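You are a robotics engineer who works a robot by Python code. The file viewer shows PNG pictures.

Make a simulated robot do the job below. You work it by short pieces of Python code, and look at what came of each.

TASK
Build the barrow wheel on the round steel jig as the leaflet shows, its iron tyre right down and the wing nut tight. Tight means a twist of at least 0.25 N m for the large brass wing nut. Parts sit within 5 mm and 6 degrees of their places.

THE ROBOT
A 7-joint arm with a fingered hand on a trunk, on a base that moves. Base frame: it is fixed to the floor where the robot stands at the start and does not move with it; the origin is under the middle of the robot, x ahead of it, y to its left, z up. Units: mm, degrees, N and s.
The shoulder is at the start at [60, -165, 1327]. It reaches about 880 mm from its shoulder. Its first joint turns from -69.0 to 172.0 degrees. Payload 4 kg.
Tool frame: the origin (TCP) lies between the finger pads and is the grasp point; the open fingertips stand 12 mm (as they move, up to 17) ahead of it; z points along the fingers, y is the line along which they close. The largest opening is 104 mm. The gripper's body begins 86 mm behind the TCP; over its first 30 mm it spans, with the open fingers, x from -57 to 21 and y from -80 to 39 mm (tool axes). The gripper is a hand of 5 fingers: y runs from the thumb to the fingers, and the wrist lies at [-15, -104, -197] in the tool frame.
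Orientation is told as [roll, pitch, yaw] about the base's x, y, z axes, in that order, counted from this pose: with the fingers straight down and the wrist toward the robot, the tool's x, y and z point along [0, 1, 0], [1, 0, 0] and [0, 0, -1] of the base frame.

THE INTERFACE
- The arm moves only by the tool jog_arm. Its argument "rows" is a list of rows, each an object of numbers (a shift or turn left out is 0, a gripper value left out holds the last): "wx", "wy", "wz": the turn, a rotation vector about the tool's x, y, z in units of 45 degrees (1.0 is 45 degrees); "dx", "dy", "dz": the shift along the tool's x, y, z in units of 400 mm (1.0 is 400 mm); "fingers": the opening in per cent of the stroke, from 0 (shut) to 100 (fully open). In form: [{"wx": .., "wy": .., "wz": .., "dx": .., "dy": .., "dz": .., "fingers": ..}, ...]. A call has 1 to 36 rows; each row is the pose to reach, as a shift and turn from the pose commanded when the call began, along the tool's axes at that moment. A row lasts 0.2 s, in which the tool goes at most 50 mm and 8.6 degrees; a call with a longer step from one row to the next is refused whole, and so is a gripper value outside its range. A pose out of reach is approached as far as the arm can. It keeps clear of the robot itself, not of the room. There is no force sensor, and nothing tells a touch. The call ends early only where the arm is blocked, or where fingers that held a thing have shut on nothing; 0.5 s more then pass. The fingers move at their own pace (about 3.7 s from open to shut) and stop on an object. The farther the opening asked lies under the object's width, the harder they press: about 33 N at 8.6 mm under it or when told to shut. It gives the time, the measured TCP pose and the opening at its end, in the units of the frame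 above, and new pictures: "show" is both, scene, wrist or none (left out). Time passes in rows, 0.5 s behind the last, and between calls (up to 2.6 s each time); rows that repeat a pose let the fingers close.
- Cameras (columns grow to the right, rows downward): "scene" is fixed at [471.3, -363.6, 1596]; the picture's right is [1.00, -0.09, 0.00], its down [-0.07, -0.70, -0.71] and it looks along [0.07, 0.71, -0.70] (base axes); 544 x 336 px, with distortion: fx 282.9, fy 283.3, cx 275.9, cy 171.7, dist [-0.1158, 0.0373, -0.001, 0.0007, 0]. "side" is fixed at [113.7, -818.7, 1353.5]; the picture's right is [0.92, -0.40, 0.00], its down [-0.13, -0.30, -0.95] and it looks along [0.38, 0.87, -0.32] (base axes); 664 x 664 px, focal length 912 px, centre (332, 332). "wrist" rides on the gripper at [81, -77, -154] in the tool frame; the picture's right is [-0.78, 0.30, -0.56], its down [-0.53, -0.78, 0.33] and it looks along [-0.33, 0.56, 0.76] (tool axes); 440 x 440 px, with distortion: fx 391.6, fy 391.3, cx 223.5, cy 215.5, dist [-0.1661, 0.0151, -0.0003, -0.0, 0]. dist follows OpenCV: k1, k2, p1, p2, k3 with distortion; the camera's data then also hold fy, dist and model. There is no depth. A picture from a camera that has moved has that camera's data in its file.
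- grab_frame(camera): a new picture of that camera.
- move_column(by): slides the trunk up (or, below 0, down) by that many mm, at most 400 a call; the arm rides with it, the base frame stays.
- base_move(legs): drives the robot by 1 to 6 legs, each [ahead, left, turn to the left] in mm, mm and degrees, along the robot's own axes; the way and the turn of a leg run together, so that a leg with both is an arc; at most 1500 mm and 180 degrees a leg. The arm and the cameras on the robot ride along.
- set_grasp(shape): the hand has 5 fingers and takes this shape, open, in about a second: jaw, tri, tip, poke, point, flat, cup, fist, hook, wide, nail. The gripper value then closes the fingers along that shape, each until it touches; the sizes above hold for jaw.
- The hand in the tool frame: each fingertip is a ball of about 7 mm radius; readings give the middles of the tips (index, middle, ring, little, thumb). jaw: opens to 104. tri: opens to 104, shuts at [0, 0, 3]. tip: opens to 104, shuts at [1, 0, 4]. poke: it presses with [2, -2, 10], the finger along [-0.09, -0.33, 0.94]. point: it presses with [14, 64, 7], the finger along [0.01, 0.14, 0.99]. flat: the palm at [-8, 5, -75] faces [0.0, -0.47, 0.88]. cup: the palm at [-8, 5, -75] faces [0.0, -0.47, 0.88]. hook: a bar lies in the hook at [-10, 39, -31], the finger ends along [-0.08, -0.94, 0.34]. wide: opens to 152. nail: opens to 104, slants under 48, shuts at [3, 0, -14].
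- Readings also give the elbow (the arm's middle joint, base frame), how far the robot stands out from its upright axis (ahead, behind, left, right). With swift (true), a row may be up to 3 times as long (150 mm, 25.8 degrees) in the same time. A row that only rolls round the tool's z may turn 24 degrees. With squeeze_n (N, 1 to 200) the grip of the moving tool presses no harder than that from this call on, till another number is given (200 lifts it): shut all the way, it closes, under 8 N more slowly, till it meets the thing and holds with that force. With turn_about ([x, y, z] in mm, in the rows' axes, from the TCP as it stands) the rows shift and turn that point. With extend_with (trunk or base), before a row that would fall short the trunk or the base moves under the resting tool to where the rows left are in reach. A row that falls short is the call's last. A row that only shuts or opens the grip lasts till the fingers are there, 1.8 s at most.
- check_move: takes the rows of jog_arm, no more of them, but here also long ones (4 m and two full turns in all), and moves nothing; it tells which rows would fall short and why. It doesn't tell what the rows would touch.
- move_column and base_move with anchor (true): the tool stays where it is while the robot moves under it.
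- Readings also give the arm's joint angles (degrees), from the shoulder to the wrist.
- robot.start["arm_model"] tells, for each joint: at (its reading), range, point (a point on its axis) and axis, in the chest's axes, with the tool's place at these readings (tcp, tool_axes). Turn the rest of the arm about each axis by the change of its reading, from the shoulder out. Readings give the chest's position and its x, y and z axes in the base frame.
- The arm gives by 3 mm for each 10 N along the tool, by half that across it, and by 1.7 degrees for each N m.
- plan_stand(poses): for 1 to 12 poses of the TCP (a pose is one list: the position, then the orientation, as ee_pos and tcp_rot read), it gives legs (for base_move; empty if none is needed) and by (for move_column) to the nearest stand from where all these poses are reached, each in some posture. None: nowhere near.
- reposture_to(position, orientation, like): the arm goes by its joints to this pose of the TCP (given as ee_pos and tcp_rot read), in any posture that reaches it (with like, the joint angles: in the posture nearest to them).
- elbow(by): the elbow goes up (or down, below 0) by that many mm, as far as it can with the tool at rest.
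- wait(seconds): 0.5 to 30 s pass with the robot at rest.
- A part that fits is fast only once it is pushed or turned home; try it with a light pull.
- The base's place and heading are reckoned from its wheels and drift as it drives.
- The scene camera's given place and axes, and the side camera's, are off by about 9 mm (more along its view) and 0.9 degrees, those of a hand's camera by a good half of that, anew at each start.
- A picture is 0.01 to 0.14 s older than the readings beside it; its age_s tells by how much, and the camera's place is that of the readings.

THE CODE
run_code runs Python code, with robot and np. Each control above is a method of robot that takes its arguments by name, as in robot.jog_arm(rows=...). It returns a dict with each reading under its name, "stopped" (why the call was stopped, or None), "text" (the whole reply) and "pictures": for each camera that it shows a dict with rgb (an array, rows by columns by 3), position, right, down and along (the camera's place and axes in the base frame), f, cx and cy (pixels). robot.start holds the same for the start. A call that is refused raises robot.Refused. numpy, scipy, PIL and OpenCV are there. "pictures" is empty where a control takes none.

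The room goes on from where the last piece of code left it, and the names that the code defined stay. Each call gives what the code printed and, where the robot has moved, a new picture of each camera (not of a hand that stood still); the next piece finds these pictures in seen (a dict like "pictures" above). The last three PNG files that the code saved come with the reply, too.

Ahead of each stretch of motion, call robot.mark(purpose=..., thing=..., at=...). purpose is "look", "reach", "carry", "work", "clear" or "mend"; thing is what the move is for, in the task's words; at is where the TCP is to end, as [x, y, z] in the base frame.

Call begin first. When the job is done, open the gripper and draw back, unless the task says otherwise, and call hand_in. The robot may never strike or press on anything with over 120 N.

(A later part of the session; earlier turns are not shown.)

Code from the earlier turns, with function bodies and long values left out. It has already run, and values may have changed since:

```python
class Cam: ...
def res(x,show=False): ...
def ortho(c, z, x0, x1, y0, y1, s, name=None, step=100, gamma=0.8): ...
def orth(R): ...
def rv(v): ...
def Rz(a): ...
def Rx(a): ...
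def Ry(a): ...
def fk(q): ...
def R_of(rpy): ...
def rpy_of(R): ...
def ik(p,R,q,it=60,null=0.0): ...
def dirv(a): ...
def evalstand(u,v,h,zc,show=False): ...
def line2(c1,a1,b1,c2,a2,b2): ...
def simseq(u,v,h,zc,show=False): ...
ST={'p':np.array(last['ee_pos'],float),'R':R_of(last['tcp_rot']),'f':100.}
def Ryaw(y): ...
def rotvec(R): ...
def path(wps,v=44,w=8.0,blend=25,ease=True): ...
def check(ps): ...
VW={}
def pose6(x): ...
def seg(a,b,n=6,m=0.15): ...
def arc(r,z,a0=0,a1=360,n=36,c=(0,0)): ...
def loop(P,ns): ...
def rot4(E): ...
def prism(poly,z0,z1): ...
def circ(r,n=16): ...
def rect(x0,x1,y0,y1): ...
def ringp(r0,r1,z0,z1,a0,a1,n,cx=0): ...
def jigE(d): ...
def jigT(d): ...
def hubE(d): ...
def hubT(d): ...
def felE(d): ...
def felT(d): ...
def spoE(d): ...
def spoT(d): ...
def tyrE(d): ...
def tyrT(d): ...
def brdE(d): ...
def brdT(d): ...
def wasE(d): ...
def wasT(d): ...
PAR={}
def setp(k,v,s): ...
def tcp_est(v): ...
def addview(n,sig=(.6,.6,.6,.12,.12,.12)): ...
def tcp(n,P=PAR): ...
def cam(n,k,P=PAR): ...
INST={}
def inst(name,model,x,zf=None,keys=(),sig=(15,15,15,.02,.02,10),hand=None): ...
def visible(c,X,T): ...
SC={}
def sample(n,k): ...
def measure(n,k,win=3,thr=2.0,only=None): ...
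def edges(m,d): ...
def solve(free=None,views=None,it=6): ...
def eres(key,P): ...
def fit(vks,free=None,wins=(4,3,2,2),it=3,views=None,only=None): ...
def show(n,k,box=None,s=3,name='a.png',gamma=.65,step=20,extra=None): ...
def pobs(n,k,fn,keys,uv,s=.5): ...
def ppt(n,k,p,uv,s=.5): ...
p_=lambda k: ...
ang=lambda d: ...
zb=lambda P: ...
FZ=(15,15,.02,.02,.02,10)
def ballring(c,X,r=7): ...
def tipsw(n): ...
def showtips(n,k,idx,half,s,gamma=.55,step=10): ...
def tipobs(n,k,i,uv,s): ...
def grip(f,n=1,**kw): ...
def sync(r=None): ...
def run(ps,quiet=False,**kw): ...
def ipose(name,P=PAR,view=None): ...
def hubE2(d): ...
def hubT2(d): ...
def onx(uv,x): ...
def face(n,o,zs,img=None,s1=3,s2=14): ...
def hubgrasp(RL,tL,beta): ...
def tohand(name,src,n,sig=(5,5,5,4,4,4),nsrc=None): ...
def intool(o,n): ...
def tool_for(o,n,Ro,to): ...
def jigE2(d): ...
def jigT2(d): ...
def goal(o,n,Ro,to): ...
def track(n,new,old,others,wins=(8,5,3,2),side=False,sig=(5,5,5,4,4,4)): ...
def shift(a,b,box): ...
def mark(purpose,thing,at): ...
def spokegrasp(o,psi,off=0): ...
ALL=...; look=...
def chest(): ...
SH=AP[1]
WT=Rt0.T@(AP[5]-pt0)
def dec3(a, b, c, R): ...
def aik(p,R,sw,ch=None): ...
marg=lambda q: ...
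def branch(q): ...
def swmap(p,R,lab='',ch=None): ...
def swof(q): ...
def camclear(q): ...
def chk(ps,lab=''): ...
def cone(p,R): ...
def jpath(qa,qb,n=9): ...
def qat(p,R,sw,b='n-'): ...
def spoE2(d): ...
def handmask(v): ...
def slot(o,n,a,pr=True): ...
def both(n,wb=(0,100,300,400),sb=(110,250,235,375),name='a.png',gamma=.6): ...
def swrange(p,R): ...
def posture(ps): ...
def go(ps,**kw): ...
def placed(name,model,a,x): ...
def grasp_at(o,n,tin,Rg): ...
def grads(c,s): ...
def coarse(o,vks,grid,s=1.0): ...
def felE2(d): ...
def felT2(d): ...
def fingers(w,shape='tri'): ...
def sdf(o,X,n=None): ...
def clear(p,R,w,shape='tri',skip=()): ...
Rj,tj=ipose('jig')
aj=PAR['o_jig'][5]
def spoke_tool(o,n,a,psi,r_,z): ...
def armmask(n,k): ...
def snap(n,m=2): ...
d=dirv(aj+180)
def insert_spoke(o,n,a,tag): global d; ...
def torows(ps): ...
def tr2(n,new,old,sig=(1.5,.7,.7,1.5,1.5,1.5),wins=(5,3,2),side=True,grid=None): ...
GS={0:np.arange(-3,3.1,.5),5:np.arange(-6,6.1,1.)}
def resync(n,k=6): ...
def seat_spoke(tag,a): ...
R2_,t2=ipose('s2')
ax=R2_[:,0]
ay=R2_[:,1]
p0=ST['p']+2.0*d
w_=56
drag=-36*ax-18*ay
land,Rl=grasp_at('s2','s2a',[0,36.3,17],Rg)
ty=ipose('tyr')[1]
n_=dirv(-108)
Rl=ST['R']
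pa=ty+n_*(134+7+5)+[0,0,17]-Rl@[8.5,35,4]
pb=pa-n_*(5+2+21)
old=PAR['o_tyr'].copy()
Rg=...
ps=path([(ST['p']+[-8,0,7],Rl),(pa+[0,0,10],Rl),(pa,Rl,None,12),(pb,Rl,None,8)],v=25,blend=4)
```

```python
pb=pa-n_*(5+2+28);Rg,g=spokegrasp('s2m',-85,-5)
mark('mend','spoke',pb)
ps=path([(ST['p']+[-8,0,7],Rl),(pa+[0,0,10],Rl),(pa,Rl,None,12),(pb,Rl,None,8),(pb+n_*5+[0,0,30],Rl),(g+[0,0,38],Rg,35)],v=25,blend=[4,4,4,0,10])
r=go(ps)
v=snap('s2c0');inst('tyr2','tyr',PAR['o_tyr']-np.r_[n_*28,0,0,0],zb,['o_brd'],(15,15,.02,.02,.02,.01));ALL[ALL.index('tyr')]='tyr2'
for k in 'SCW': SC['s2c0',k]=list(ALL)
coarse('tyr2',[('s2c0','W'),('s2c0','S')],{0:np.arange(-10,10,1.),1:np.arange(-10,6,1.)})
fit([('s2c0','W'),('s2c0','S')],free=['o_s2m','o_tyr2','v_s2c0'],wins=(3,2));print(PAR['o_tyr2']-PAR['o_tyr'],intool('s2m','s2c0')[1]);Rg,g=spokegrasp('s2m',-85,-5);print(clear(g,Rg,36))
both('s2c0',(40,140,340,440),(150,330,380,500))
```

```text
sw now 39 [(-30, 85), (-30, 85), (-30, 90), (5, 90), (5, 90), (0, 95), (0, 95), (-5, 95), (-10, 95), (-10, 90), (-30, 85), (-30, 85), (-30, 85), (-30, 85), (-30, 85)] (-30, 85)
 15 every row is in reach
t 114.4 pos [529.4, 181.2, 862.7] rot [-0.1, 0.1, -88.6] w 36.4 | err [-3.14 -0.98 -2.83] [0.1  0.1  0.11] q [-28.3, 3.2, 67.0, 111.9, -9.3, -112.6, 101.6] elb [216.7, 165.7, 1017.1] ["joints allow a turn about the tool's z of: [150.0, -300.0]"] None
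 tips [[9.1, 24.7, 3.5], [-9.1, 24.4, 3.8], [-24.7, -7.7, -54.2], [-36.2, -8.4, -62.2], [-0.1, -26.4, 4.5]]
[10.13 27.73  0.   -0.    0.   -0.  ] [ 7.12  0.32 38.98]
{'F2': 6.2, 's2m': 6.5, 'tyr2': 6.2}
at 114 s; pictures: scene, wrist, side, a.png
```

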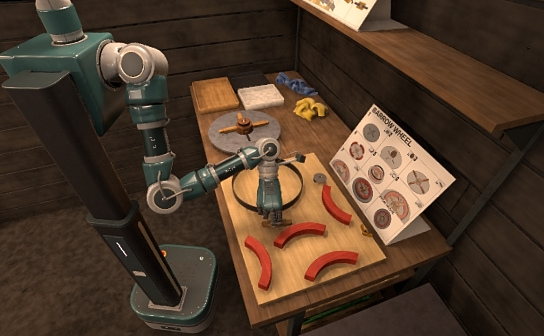

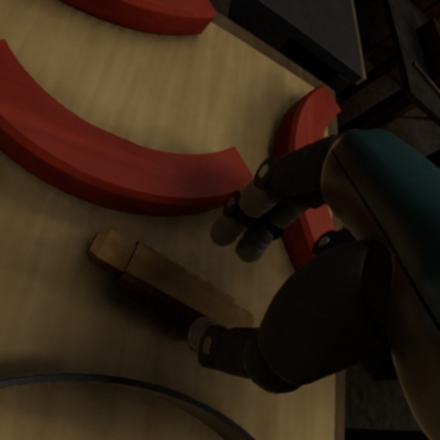

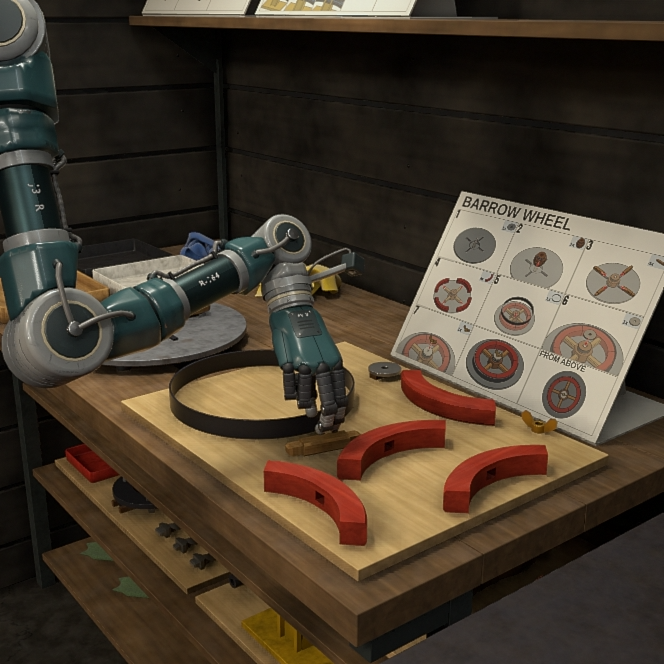

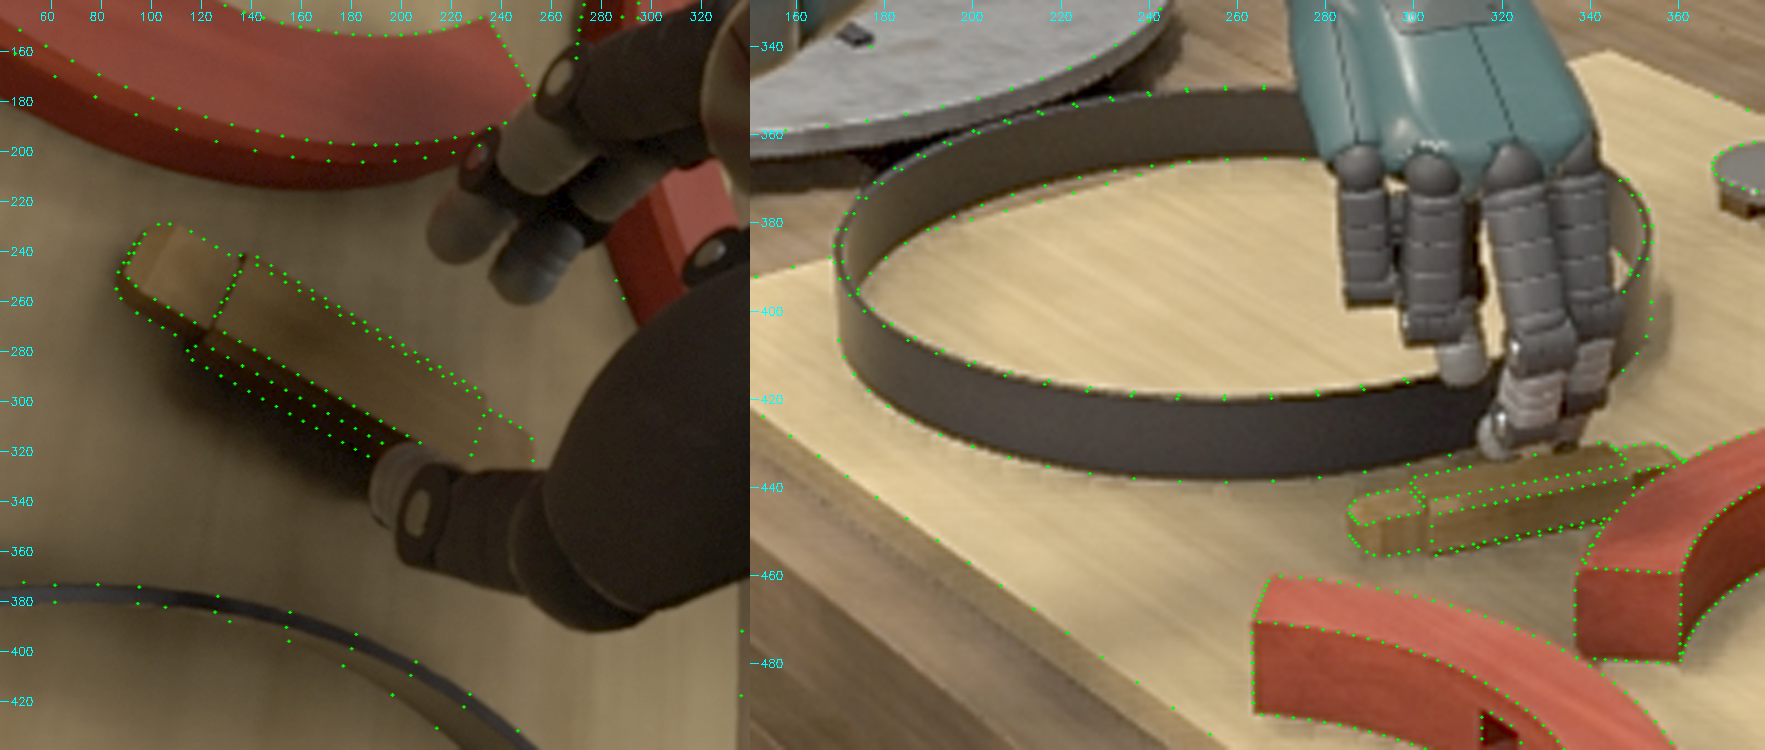

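```python
Rg,_=spokegrasp('s2m',-85);g,Rg=grasp_at('s2m','s2c0',[5,-.6,3.8],Rg)
mark('reach','spoke',g)
r=run(path([(g+[0,0,20],Rg,35,18),(g,Rg,35,12)],blend=6)+[(g,Rg,0)],squeeze_n=15)
ALL.remove('s2m')
tr2('s2b2','s2H','s2m',sig=(1,1,.5,1,1,1.5),grid=GS);print(ipose('s2H',PAR,'s2b2')[1])
if 14<r['gripper_width']<21:
    Rt,ph=spoke_tool('s2H','s2b2',-90,15,97,19);print(ph,rpy_of(Rt))
    mark('carry','spoke',ph-29*dirv(aj-90)-[0,0,5])
    r=go(path([(ST['p']+[0,0,15],ST['R'],0,12),(ST['p']+[8,0,48],Rz(8)@ST['R']),([560,400,880],Ryaw(-20)),(ph+[8,-15,35],Rt),(ph,Rt,0,20)],blend=[5,15,100,20]))
    tr2('s2c','s2H2','s2H',sig=(1,1,1,1.2,1.5,2));Ro,tl=slot('s2H2','s2c',-90);both('s2c',(0,100,300,400),(110,250,235,375))
```

```text
t 116.8 pos [533.1, 179.8, 826.9] rot [-0.2, 0.0, -88.5] w 16.9 | err [-1.17 -1.66 -2.9 ] [0.16 0.18 0.23] q [-27.0, 2.3, 65.9, 106.4, -10.6, -107.0, 103.1] elb [214.3, 175.9, 1010.3] ["joints allow a turn about the tool's z of: [140.0, -100.0]"] None
 tips [[8.0, 14.2, 4.0], [-9.1, 15.7, 3.9], [-24.8, -7.4, -60.3], [-36.7, -8.1, -67.1], [0.3, -17.2, 2.2]]
in tool [ 4.58 -0.85  3.75] turned [-0.4   1.11  0.6 ] sd [0.13 0.09 0.17 0.19 0.45 0.15] view [-0.37 -0.28  0.28 -0.02 -0.1  -0.09] tcp-cmd [-1.2  -1.36 -2.01]
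[537.62 181.06 824.04]
[450.4  625.46 847.97] [ 0.28 -1.05 14.78]
sw now 36 [(-30, 90), (-30, 85), (-30, 85), (-30, 90), (-30, 95), (-30, 105), (-20, 120), (-20, 120), (-25, 120)] (-25, 120)
 18 every row is in reach
t 121.5 pos [449.8, 624.7, 847.4] rot [0.4, -1.0, 15.1] w 17.8 | err [-0.6  -0.76 -0.57] [0.1  0.08 0.32] q [-11.4, 22.3, 3.7, 111.8, -13.0, -87.0, 70.0] elb [324.9, 262.9, 1004.8] ["joints allow a turn about the tool's z of: [180.0, -90.0]"] None
 tips [[8.0, 14.2, 4.0], [-9.3, 14.7, 4.0], [-24.6, -4.0, -65.5], [-36.9, -6.2, -71.0], [1.7, -17.8, 2.1]]
in tool [ 4.88 -1.32  3.42] turned [-0.4   0.07 -0.98] sd [0.29 0.15 0.55 0.65 0.45 0.36] view [ 0.1  -0.32 -0.45  0.   -0.01 -0.19] tcp-cmd [-0.93 -0.76 -0.59]
slot pos [97.17 -1.58 18.75] tip [45.18 -0.69 18.52] rot [-0.12 -0.25 -0.97]
at 122 s; pictures: scene, wrist, side, a.png
```

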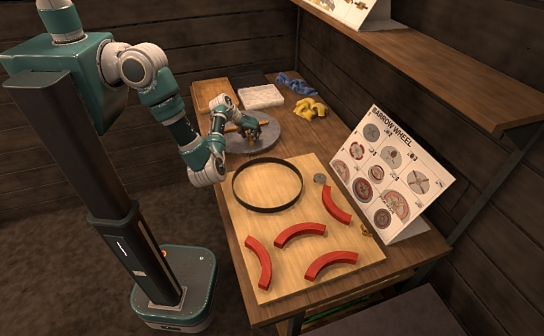

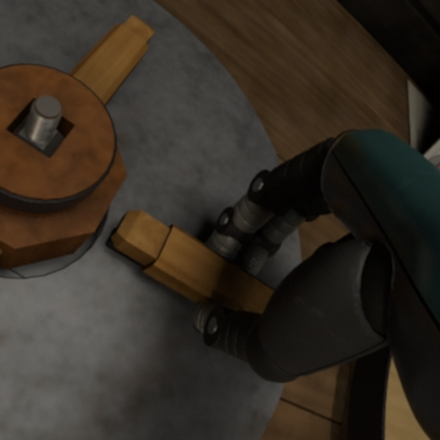

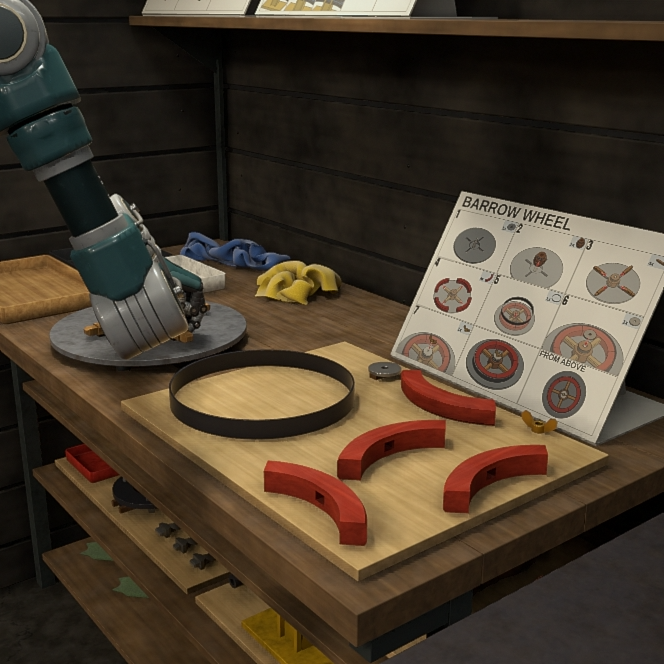

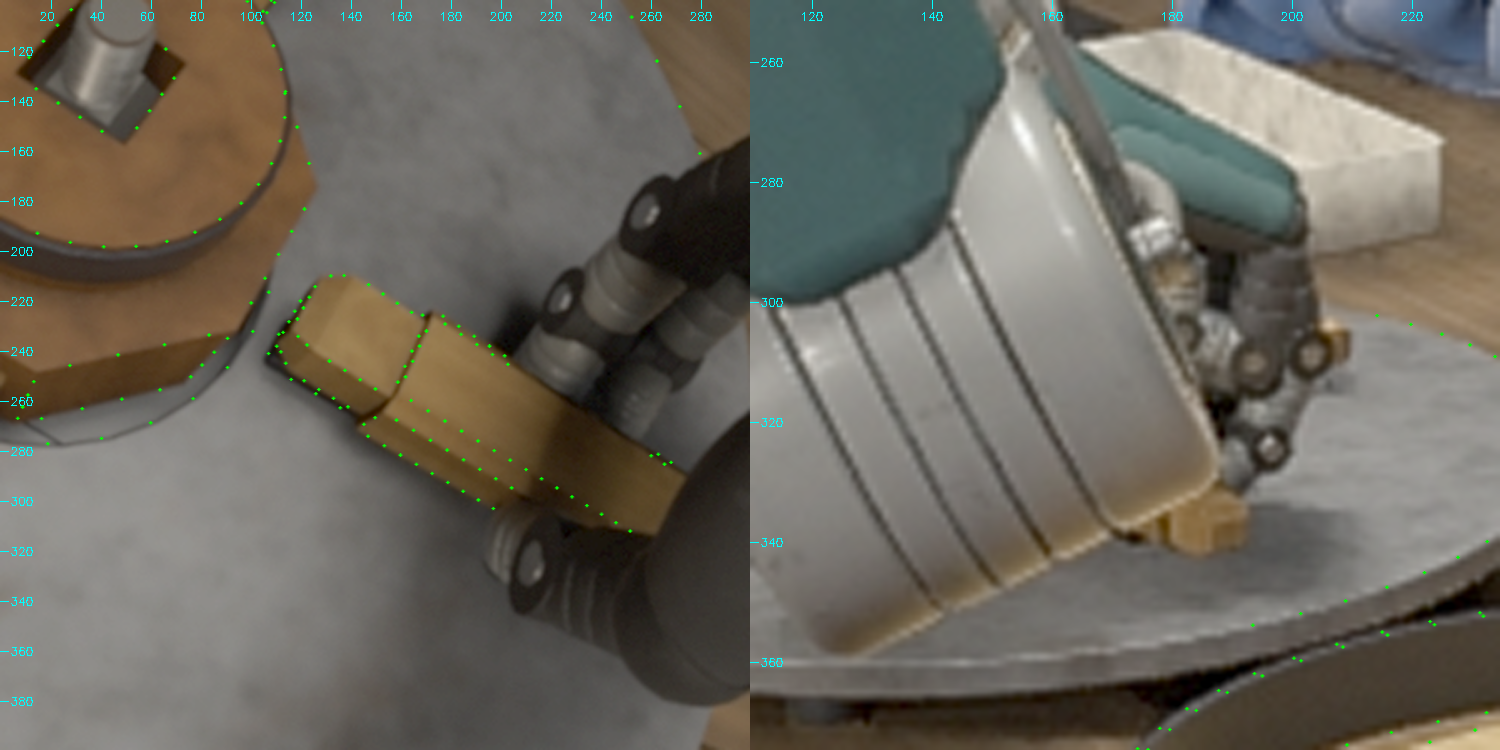

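```python
ok=seat_spoke('s2',-90);print(ok)
# reach for the felloes, offline
def felgrasp(R,t,typ,deg,z=17,tilt=0):
    # deg: place along the arc; the mortise lies on the tool's +x side for deg>0
    c=t-101*R[:,0];a=ang(R[:,0])+(-deg if typ=='A' else deg);Rg=Ryaw(a if typ=='A' else a+180)@Ry(tilt)
    return Rg,c+115.6*dirv(a)+[0,0,z]-Rg@[0,-.6,3.7]
def slotpose(a,out=0,z=0): return Rz(aj+a),tj+(100+out)*dirv(aj+a)+[0,0,z]
for o in ('F1','F2','F3b','F4'):
    for typ in 'AB':
        for deg,tilt in ((13,0),(-13,0),(13,-15)):
            Rg,g=felgrasp(*ipose(o),typ,deg,tilt=tilt);print(o,typ,deg,tilt,round(ang(Rg[:,1])),swrange(g,Rg),swrange(g+[0,0,45],Rg),clear(g,Rg,46,skip=[o]))
for a in (0,90,180,-90):
    for typ in 'AB':
        Rg,g=felgrasp(*slotpose(a),typ,13);_,g2=felgrasp(*slotpose(a,30,30),typ,13);print(a,typ,round(ang(Rg[:,1])),swrange(g,Rg),swrange(g2,Rg),clear(g,Rg,25),clear(g,Rg,40))
```

```text
t 122.2 pos [448.2, 630.7, 842.4] rot [0.4, -0.9, 15.8] w 17.6 | err [-2.17 -1.16 -0.6 ] [-0.2   0.22  0.05] q [-10.4, 22.2, 3.2, 110.4, -13.0, -86.1, 69.7] elb [324.1, 268.2, 1002.5] ["joints allow a turn about the tool's z of: [180.0, -90.0]"] None
in tool [ 4.59 -1.24  3.33] turned [-0.29 -0.31 -0.21] sd [0.27 0.19 0.5  0.74 0.49 0.4 ] view [ 0.79  0.39 -0.02 -0.06 -0.12 -0.2 ] tcp-cmd [-1.24 -0.48 -0.2 ]
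slot pos [90.96 -0.14 14.25] tip [38.97  0.24 13.71] rot [ 0.13 -0.59 -0.42]
t 123.3 pos [445.8, 639.4, 842.4] rot [0.9, -1.2, 16.2] w 17.8 | err [-1.88 -3.06 -0.3 ] [-0.17 -0.21  0.04] q [-9.2, 21.9, 2.4, 109.4, -13.3, -85.6, 69.6] elb [323.4, 275.8, 1003.3] ["joints allow a turn about the tool's z of: [180.0, -90.0]"] None
in tool [ 4.1  -1.47  2.89] turned [-0.13  0.46  1.14] sd [0.28 0.26 0.54 0.88 0.53 0.48] view [ 0.86 -0.05 -0.51 -0.08  0.02  0.11] tcp-cmd [-0.3  -1.8  -0.41]
slot pos [82.02  0.32 14.2 ] tip [30.04 -0.98 13.96] rot [-0.15 -0.27  1.44]
False
F1 A 13 0 3 (20, 85) (20, 80) {}
F1 A -13 0 29 (50, 85) (55, 80) {'F2': 5.1}
F1 A 13 -15 3 (5, 85) (10, 80) {}
F1 B 13 0 -151 (-30, 85) (-30, 80) {'F2': 6.3}
F1 B -13 0 -177 (-30, -20) None {}
F1 B 13 -15 -151 (-30, 85) None {'F2': 8.3}
F2 A 13 0 93 None None {}
F2 A -13 0 119 None None {}
F2 A 13 -15 93 (-30, 85) None {}
F2 B 13 0 -61 (-30, 85) (-30, 80) {}
F2 B -13 0 -87 (-30, 95) (-30, 85) {}
F2 B 13 -15 -61 (-30, 90) (-30, 85) {}
F3b A 13 0 95 None None {}
F3b A -13 0 121 None None {}
F3b A 13 -15 95 None None {}
F3b B 13 0 -59 (-30, 85) (-30, 80) {}
F3b B -13 0 -85 (-30, 100) (-30, 85) {}
F3b B 13 -15 -59 (-30, 90) (-30, 85) {}
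F4 A 13 0 -175 None None {}
F4 A -13 0 -149 None None {}
F4 A 13 -15 -175 None None {}
F4 B 13 0 31 (0, 95) (5, 85) {}
F4 B -13 0 5 (-30, 95) (-30, 85) {}
F4 B 13 -15 31 (-20, 95) (-5, 85) {}
0 A 2 (-30, 120) (-30, 120) {'S0': 0.3} {'S0': -1.0}
0 B -152 None None {'S0': -5.6} {'S0': -7.2}
90 A 92 (-30, 120) (-30, 120) {'S90': 1.4} {'S90': 0.0}
90 B -62 (-30, 120) None {'S90': -6.7} {'S90': -7.9}
180 A -178 (100, 120) (100, 120) {'S180': 3.0} {'S180': 1.5}
180 B 28 (-20, 120) (-25, 120) {'S180': -8.0} {'S180': -9.5}
-90 A -88 (100, 115) (85, 120) {} {}
-90 B 118 (55, 120) (60, 120) {} {}
at 123 s; pictures: scene, wrist, side
```

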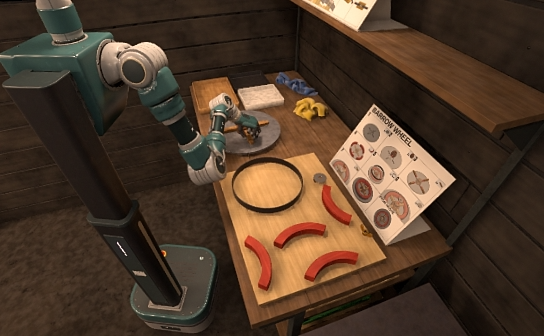

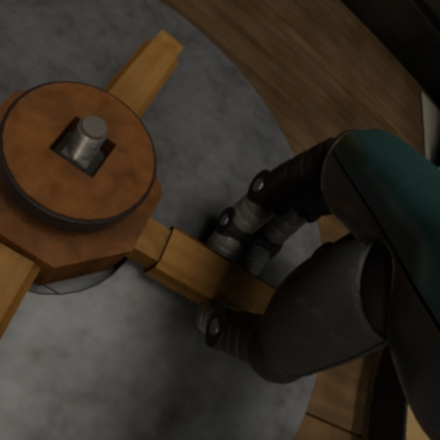

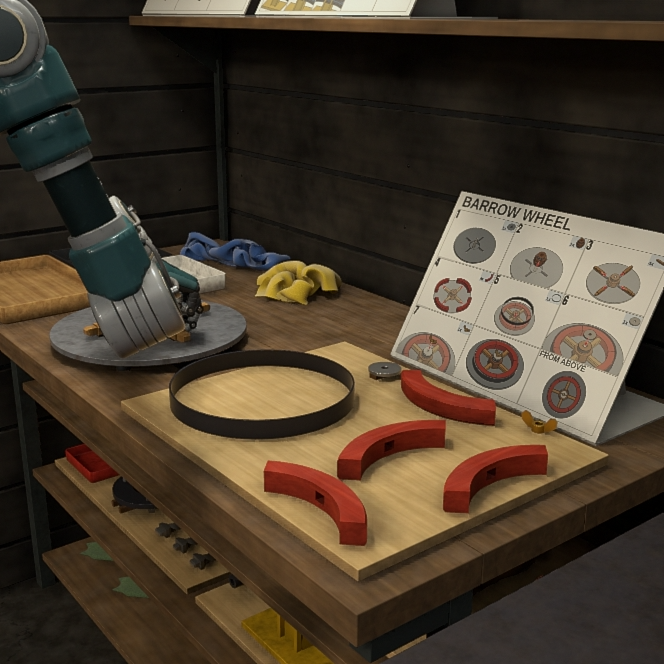

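```python
print('in hand',shift(VW['s2d']['W'],VW['s2e']['W'],(160,222,205,295)))
Ro,tl=slot('s2H4','s2e',-90);d=dirv(aj-90)
Ra=Rz(-.7)@ST['R'];pa=ST['p']-4*d
r=run(path([(pa,Ra,0,3)]),quiet=True)
tr2('s2f','s2H5','s2H4',sig=(4,.7,.7,1.5,1.5,1.5),wins=(8,5,3,2));Ro,tl=slot('s2H5','s2f',-90)
if tl[0]<78.8:
    r=run(path([(pa-11.5*d,Ra,0,5)]),quiet=True)
    tr2('s2g','s2H6','s2H5',sig=(.5,.7,.7,1.5,1.5,1.5));Ro,tl=slot('s2H6','s2g',-90)
n=list(VW)[-1];print('in hand',shift(VW['s2d']['W'],VW[n]['W'],(185,250,225,295)));show(n,'W',(0,100,300,400),2.5,'a.png');
```

```text
in hand (array([0.69, 1.58]), 0.992)
slot pos [82.02  0.32 14.2 ] tip [30.04 -0.98 13.96] rot [-0.15 -0.27  1.44]
t 124.2 pos [444.7, 644.6, 843.2] rot [0.9, -1.0, 15.8] w 17.8 | err [-1.93 -1.72  0.5 ] [-0.23 -0.02  0.34] q [-8.3, 21.6, 2.2, 108.8, -13.7, -86.1, 69.8] elb [321.2, 282.1, 999.4] ["joints allow a turn about the tool's z of: [180.0, -90.0]"] None
in tool [ 4.09 -1.62  2.66] turned [-0.11  0.14  0.45] sd [0.28 0.27 0.53 0.88 0.52 0.47] view [ 1.51 -0.06 -0.27 -0.04 -0.05  0.04] tcp-cmd [-0.23 -1.84 -0.42]
slot pos [78.09  0.27 14.43] tip [26.1  -1.01 14.08] rot [-0.35 -0.39  1.41]
t 125.2 pos [445.0, 655.2, 842.8] rot [0.8, -1.1, 15.4] w 18.3 | err [ 1.39 -2.22  0.1 ] [-0.3  -0.14 -0.06] q [-6.2, 20.9, 1.2, 107.2, -14.5, -86.6, 69.7] elb [318.9, 288.7, 998.2] ["joints allow a turn about the tool's z of: [170.0, -90.0]"] None
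in tool [ 4.09 -1.65  2.5 ] turned [0.09 0.03 0.21] sd [0.25 0.7  0.5  1.23 0.62 0.67] view [-0.33 -0.83 -0.18  0.06  0.08  0.21] tcp-cmd [ 0.81 -3.18 -0.23]
slot pos [68.15  0.88 14.77] tip [16.17 -0.47 14.49] rot [-0.41 -0.32  1.49]
in hand (array([1.07, 1.41]), 0.984)
at 125 s; pictures: scene, wrist, side, a.png
```

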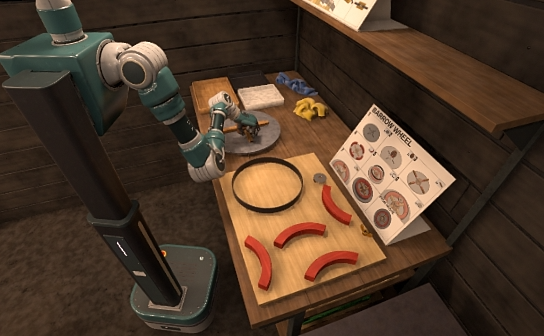

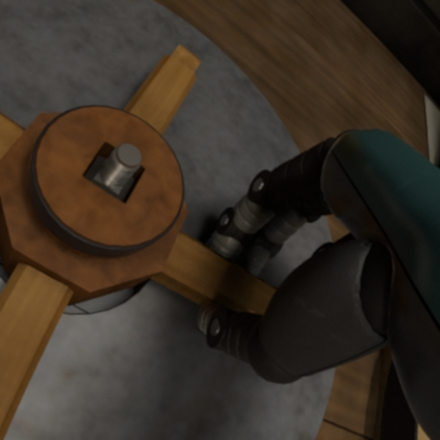

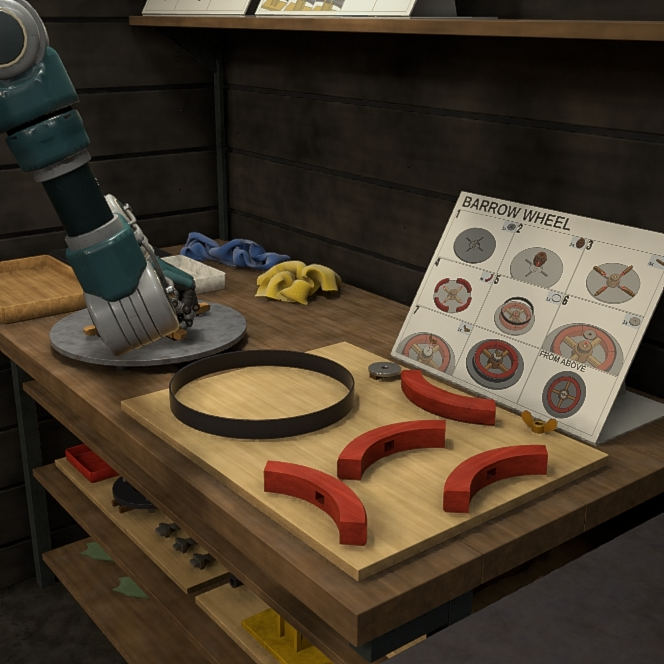

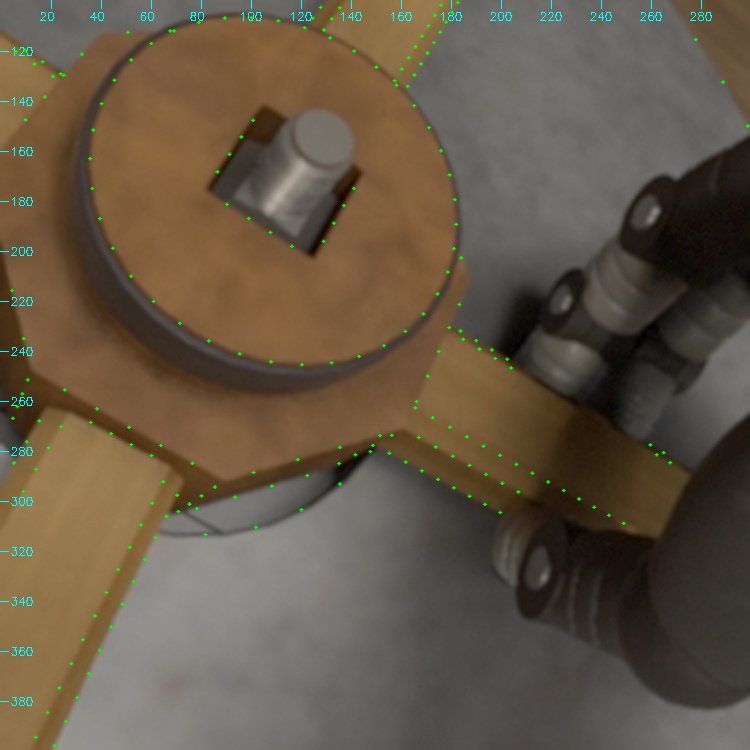

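```python
placed('S270','spo',-90,[68,0,14])
def swr(p,R,dz):
    Rc,c=chest();ok=[];D=np.linalg.norm(Rc.T@(p+R@WT-c-[0,0,dz])-SH)
    for sw in range(-30,125,5):
        q=[q for q in aik(p,R,sw,(Rc,c+[0,0,dz]))[0] if branch(q)=='n-']
        if q and marg(q[0])>3 and camclear(q[0])>82: ok.append(sw)
    return (min(ok),max(ok),round(D)) if ok else round(D)
for dz in (0,-50):
    print('trunk',dz)
    for o,typ,deg,a in (('F1','A',15,0),('F2','B',20,90),('F4','B',20,180),('F4','B',-20,-90),('F3b','B',20,180),('F3b','B',20,-90)):
        Rg,g=felgrasp(*ipose(o),typ,deg);Rs,gs=felgrasp(*slotpose(a),typ,deg);_,g2=felgrasp(*slotpose(a,28,35),typ,deg)
        print(o,typ,deg,a,round(ang(Rg[:,1])),swr(g,Rg,dz),swr(g+[0,0,50],Rg,dz),clear(g,Rg,46,skip=[o]),'->',round(ang(Rs[:,1])),swr(gs,Rs,dz),swr(g2,Rs,dz),clear(gs,Rs,25),clear(gs,Rs,38))
```

```text
trunk 0
F1 A 15 0 1 (15, 85, 467) (15, 80, 439) {} -> 0 (-30, 120, 528) (-30, 120, 529) {'S0': 3.3} {'S0': 1.9}
F2 B 20 90 -54 (-30, 85, 423) (-30, 80, 391) {} -> -55 (-30, 120, 640) (-30, 120, 650) {'S90': 4.1} {'S90': 2.0}
F4 B 20 180 38 (15, 95, 585) (20, 85, 562) {} -> 35 (-20, 120, 384) (-20, 120, 352) {'S180': 2.4} {'S180': 0.4}
F4 B -20 -90 -2 (-30, 95, 507) (-30, 85, 481) {} -> 85 (-5, 120, 395) (5, 115, 363) {'S270': 4.1} {'S270': 2.0}
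F3b B 20 180 -52 (-30, 85, 520) (-30, 80, 495) {} -> 35 (-20, 120, 384) (-20, 120, 352) {'S180': 2.4} {'S180': 0.4}
F3b B 20 -90 -52 (-30, 85, 520) (-30, 80, 495) {} -> 125 (65, 120, 508) (70, 120, 483) {'S270': 4.2} {'S270': 2.2}
trunk -50
F1 A 15 0 1 (15, 80, 439) (15, 75, 414) {} -> 0 (-30, 120, 504) (-30, 120, 508) {'S0': 3.3} {'S0': 1.9}
F2 B 20 90 -54 (-30, 80, 391) (-30, 75, 363) {} -> -55 (-30, 120, 620) (-30, 120, 633) {'S90': 4.1} {'S90': 2.0}
F4 B 20 180 38 (20, 85, 562) (20, 75, 543) {} -> 35 (-20, 120, 350) (-20, 120, 320) {'S180': 2.4} {'S180': 0.4}
F4 B -20 -90 -2 (-30, 85, 481) (-30, 80, 459) {} -> 85 (-5, 120, 362) (5, 100, 332) {'S270': 4.1} {'S270': 2.0}
F3b B 20 180 -52 (-30, 80, 495) (-30, 70, 473) {} -> 35 (-20, 120, 350) (-20, 120, 320) {'S180': 2.4} {'S180': 0.4}
F3b B 20 -90 -52 (-30, 80, 495) (-30, 70, 473) {} -> 125 (65, 120, 483) (70, 105, 461) {'S270': 4.2} {'S270': 2.2}
at 125 s; pictures: none, as the robot has not moved
```

```python
p0=ST['p']+1.5*d
mark('clear','spoke',p0+[0,0,50])
r=run([(p0,ST['R'],0),(p0,ST['R'],38)],quiet=True)
Rg,g=felgrasp(*ipose('F1'),'A',15,z=15)
mark('reach','felloe',g)
r=go(path([(ST['p']+[5,-8,55],ST['R'],46),([560,330,895],Ryaw(8)),(g+[10,30,62],Rg),(g+[0,0,32],Rg)],blend=[25,120,25]))
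look('f1a');print(PAR['o_F1'],PAR['fel']);show('f1a','W',None,2,'a.png');
```

```text
t 127.1 pos [443.2, 655.2, 842.4] rot [0.9, -1.0, 15.7] w 40.3 | err [-0.81 -0.77 -0.3 ] [-0.23 -0.02  0.24] q [-6.4, 21.0, 1.3, 107.4, -14.3, -86.3, 69.7] elb [321.3, 288.3, 1000.2] ["joints allow a turn about the tool's z of: [170.0, -90.0]"] None
sw now 28 [(-25, 120), (-25, 120), (-20, 120), (-20, 90), (-30, 80), (-25, 75), (-10, 75), (5, 80), (15, 80)] (15, 80)
 18 every row is in reach
t 131.2 pos [494.7, 15.3, 861.7] rot [0.2, 0.0, 1.0] w 46.7 | err [-2.05 -3.75 -3.93] [0.2  0.   0.17] q [-66.5, -14.6, 69.4, 100.6, 64.6, -33.2, -5.6] elb [92.3, 32.5, 1176.5] ["joints allow a turn about the tool's z of: [0.0, -170.0]"] None
 tips [[9.3, 29.9, 3.0], [-7.9, 30.4, 3.6], [-25.3, -6.6, -55.9], [-36.3, -7.4, -61.9], [-0.4, -31.9, 3.0]]
view [ 0.23  0.25  0.69 -0.11  0.03 -0.16] tcp-cmd [-1.82 -2.87 -3.27] M [-3.22  1.5   4.41 -0.58  0.47  0.04]
[477.74  44.74   0.01  -0.01   0.    15.8 ] [101.15 130.23  27.7   44.67   2.45   4.15]
at 131 s; pictures: scene, wrist, side, a.png
```

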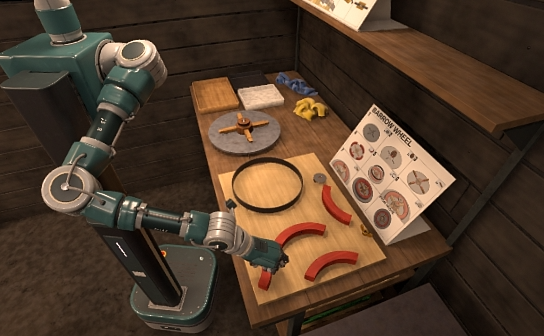

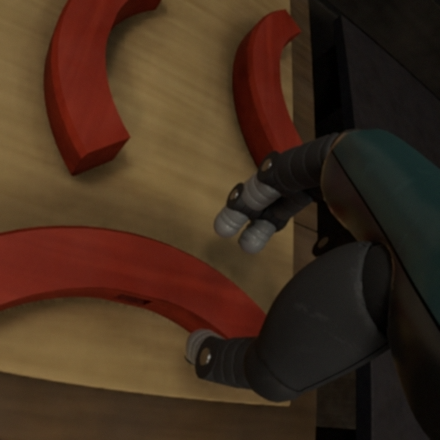

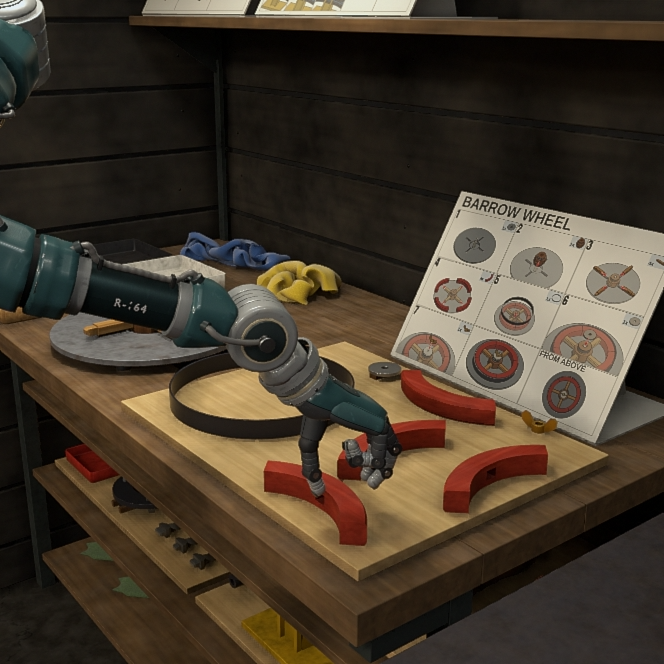

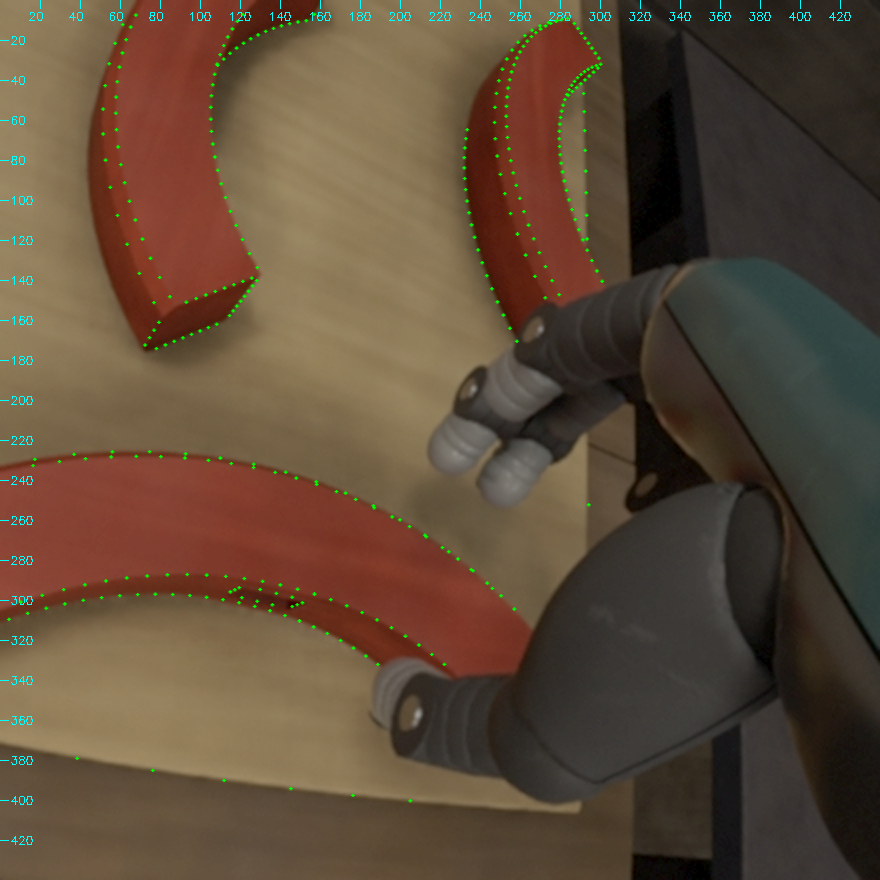

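```python
def cmd_for(n,Rg,g):
    v=VW[n];Rt,p=tcp(n);return Rg@Rt.T@v['cR'],g+(v['cp']-p)*.8
Rg,g=cmd_for('f1a',*felgrasp(*ipose('F1'),'A',15,z=15))
r=go(path([(g+[0,0,18],Rg,46,18),(g,Rg,46,12)],blend=6)+[(g,Rg,0)],squeeze_n=18)
ALL.remove('F1')
tr2('f1b','f1H','F1',sig=(1.5,1.5,.5,1,1,2),grid={0:np.arange(-3,3.1,.5),5:np.arange(-4,4.1,1.)});print(ipose('f1H',PAR,'f1b')[1])
if 20<r['gripper_width']<29:
    mark('carry','felloe',felgrasp(*slotpose(0),'A',15,z=15)[1])
    r=go(path([(ST['p']+[2,3,16],ST['R'],0,8)]))
    tr2('f1c','f1H2','f1H',sig=(1,1,2,5,5,2),grid={2:np.arange(-4,1,.5),3:np.arange(-8,2,1.),4:np.arange(-6,4,1.)});R,t=ipose('f1H2',PAR,'f1c');print(t,R[2])
    both('f1c',(0,130,300,430),(240,420,390,570))
```

```text
sw now 89 [(15, 85), (15, 85), (15, 85), (15, 85)] (15, 85)
 4 every row is in reach
t 134.5 pos [498.5, 19.1, 832.6] rot [0.2, 0.1, 0.9] w 22.6 | err [ 0.29 -2.06 -3.65] [0.33 0.17 0.05] q [-66.5, -12.3, 64.8, 97.2, 63.2, -28.5, -3.7] elb [104.1, 26.4, 1172.7] ["joints allow a turn about the tool's z of: [10.0, 0.0]"] None
 tips [[8.1, 16.9, 4.3], [-8.8, 17.3, 3.9], [-25.2, -7.3, -64.1], [-35.7, -7.4, -69.1], [-0.1, -20.2, 3.0]]
in tool [ 25.68 -18.73  18.81] turned [ 0.02 -0.33 -0.58] sd [0.1  0.18 0.19 0.14 0.2  0.11] view [-1.39  0.32  0.25  0.06 -0.03 -0.04] tcp-cmd [-1.2  -1.62 -2.58]
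[477.91  45.03 814.98]
sw now 93 [(15, 85), (15, 85), (15, 85)] (15, 85)
 3 every row is in reach
t 135.4 pos [499.3, 22.6, 848.7] rot [0.2, 0.0, 0.9] w 22.6 | err [-0.91 -1.56 -3.55] [0.33 0.07 0.05] q [-66.4, -13.2, 66.8, 99.6, 62.0, -31.1, -2.5] elb [98.5, 29.8, 1174.9] ["joints allow a turn about the tool's z of: [10.0, -170.0]"] None
 tips [[8.1, 16.9, 4.3], [-8.8, 17.3, 3.9], [-25.5, -5.1, -65.0], [-37.1, -6.6, -69.7], [-0.1, -20.2, 3.0]]
in tool [ 25.27 -18.34  20.4 ] turned [-1.87 -0.26 -0.21] sd [0.11 0.18 0.22 0.14 0.21 0.11] view [-0.49  0.6   0.28 -0.02 -0.06 -0.07] tcp-cmd [-1.37 -0.81 -3.09]
[480.16  48.42 828.83] [ 0.   -0.03  1.  ]
at 135 s; pictures: scene, wrist, side, a.png
```

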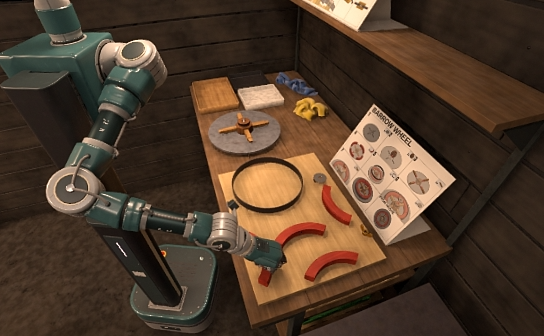

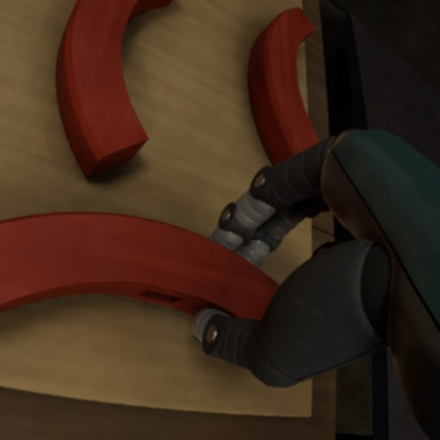

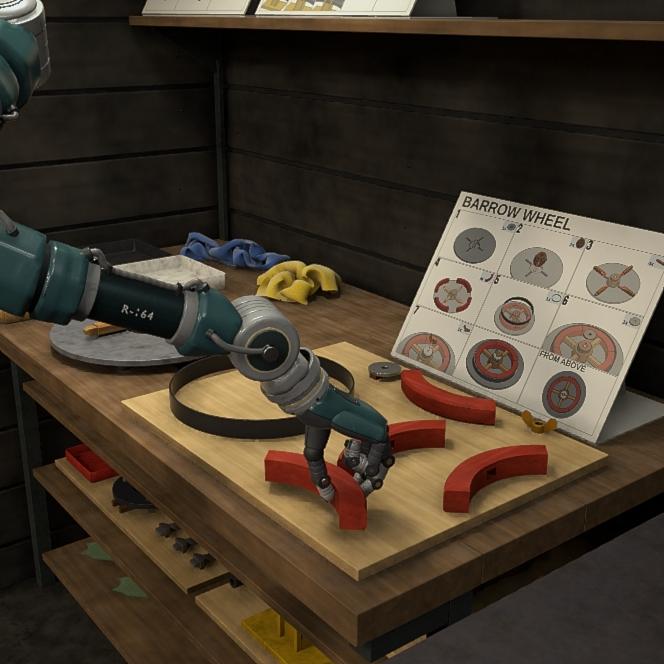

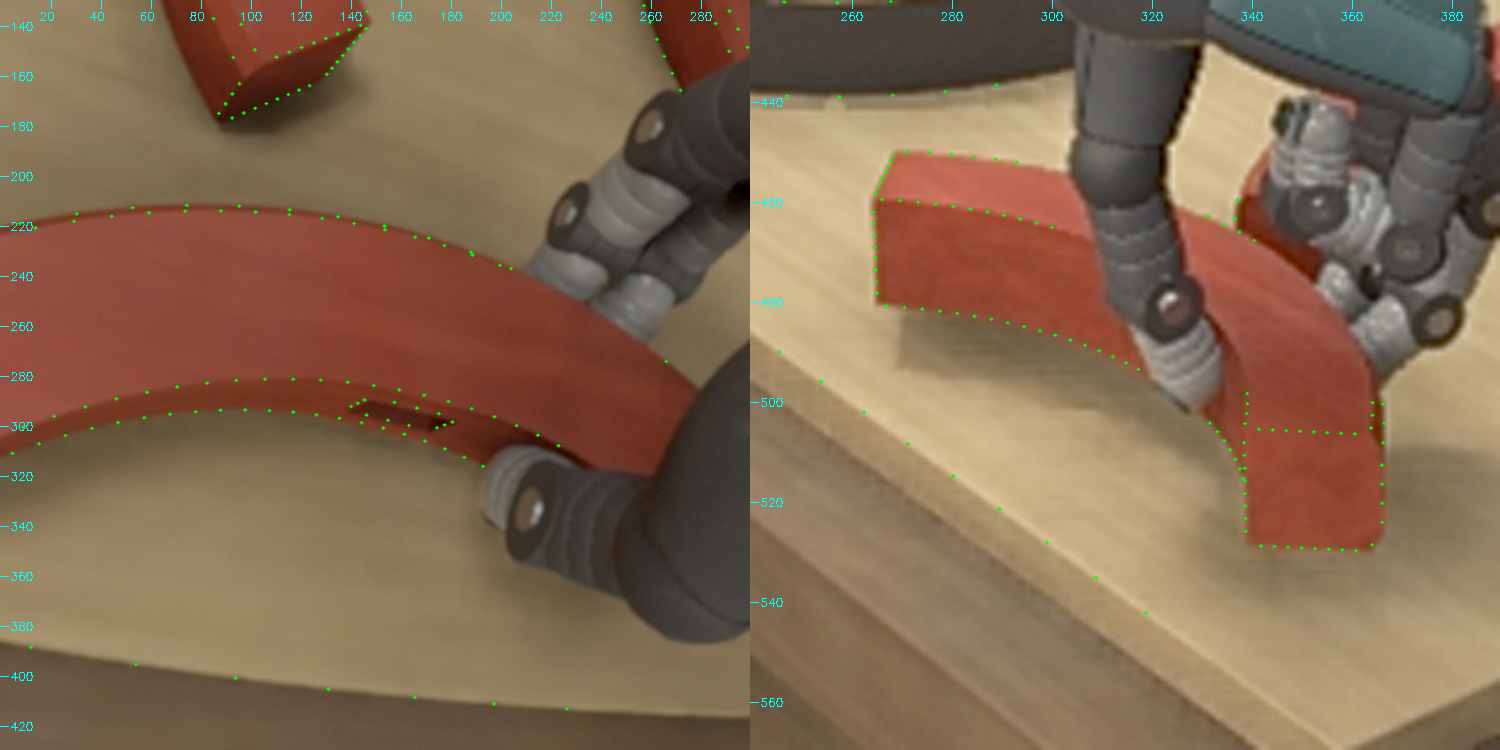

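```python
def fslot(o,n,a,pr=True):
    R,t=ipose(o,PAR,n);Q=Rz(aj+a);tl=Q.T@(t+14*R[:,2]-tj);rot=Q.T@rotvec(R@Q.T)
    Rs,ts=ipose('S%d'%(a%360));tip=Q.T@(ts+52*Rs[:,0]-tj)
    if pr: print('mortise',tl,'rot',rot,'tenon tip',tip)
    return tl,rot,tip
def ftrack(n,new,old,a,sig=(1,1,1,2,2,2),grid=None):
    v=snap(n);tohand(new,old,n,sig);S='S%d'%(a%360)
    for k in 'SCW': SC[n,k]=[new]+list(ALL)
    if grid: coarse(new,[(n,'W')],grid)
    fr=['o_'+new,'v_'+n];fit([(n,'W')],free=fr,wins=(5,3,2))
    sd=fit([(n,'W'),(n,'S')],free=fr+['o_'+S],wins=(2.5,1.5),only=[new,S],views=[n])
    print('in tool',intool(new,n)[1],'turned',PAR['o_'+new][3:],'sd',sd['o_'+new],'view',PAR['v_'+n],'tcp-cmd',tcp(n)[1]-v['cp']);return fslot(new,n,a)
Rt,ph=tool_for('f1H2','f1c',*slotpose(0,31,7));print(ph,rpy_of(Rt))
r=go(path([(ST['p']+[3,10,40],ST['R']),([590,380,895],Ryaw(0)),(ph+[8,-15,42],Rt),(ph,Rt,0,18)],v=40,blend=[20,120,20]))
ftrack('f1d','f1H3','f1H2',0);both('f1d',(0,130,310,440),(130,250,260,380))
```

```text
[568.47 732.01 851.51] [2.04 0.65 1.02]
sw now 91 [(15, 80), (5, 80), (-10, 75), (-30, 75), (-30, 80), (-30, 90), (-30, 100), (-30, 120), (-30, 120), (-30, 120), (-30, 120)] (-30, 120)
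 22 every row is in reach
t 140.8 pos [569.5, 733.3, 848.0] rot [2.1, 0.6, 1.0] w 22.1 | err [ 1.03  1.29 -3.51] [ 0.07 -0.05 -0.02] q [16.3, 21.6, 9.8, 78.2, -15.3, -82.3, 68.3] elb [342.0, 411.3, 1017.6] ["joints allow a turn about the tool's z of: [80.0, -150.0]"] None
 tips [[8.1, 16.9, 4.3], [-9.5, 18.4, 3.4], [-25.5, -5.1, -65.0], [-37.1, -6.6, -69.7], [-0.1, -20.2, 3.0]]
in tool [ 24.93 -18.12  19.64] turned [ 0.41  0.37 -0.38] sd [0.18 0.31 0.28 0.21 0.23 0.17] view [-0.33  0.1   0.02 -0.05 -0.01 -0.  ] tcp-cmd [ 0.55  1.35 -2.79]
mortise [132.1    0.63  18.99] rot [ 0.55  0.25 -0.41] tenon tip [120.39  -0.69  13.99]
at 141 s; pictures: scene, wrist, side, a.png
```

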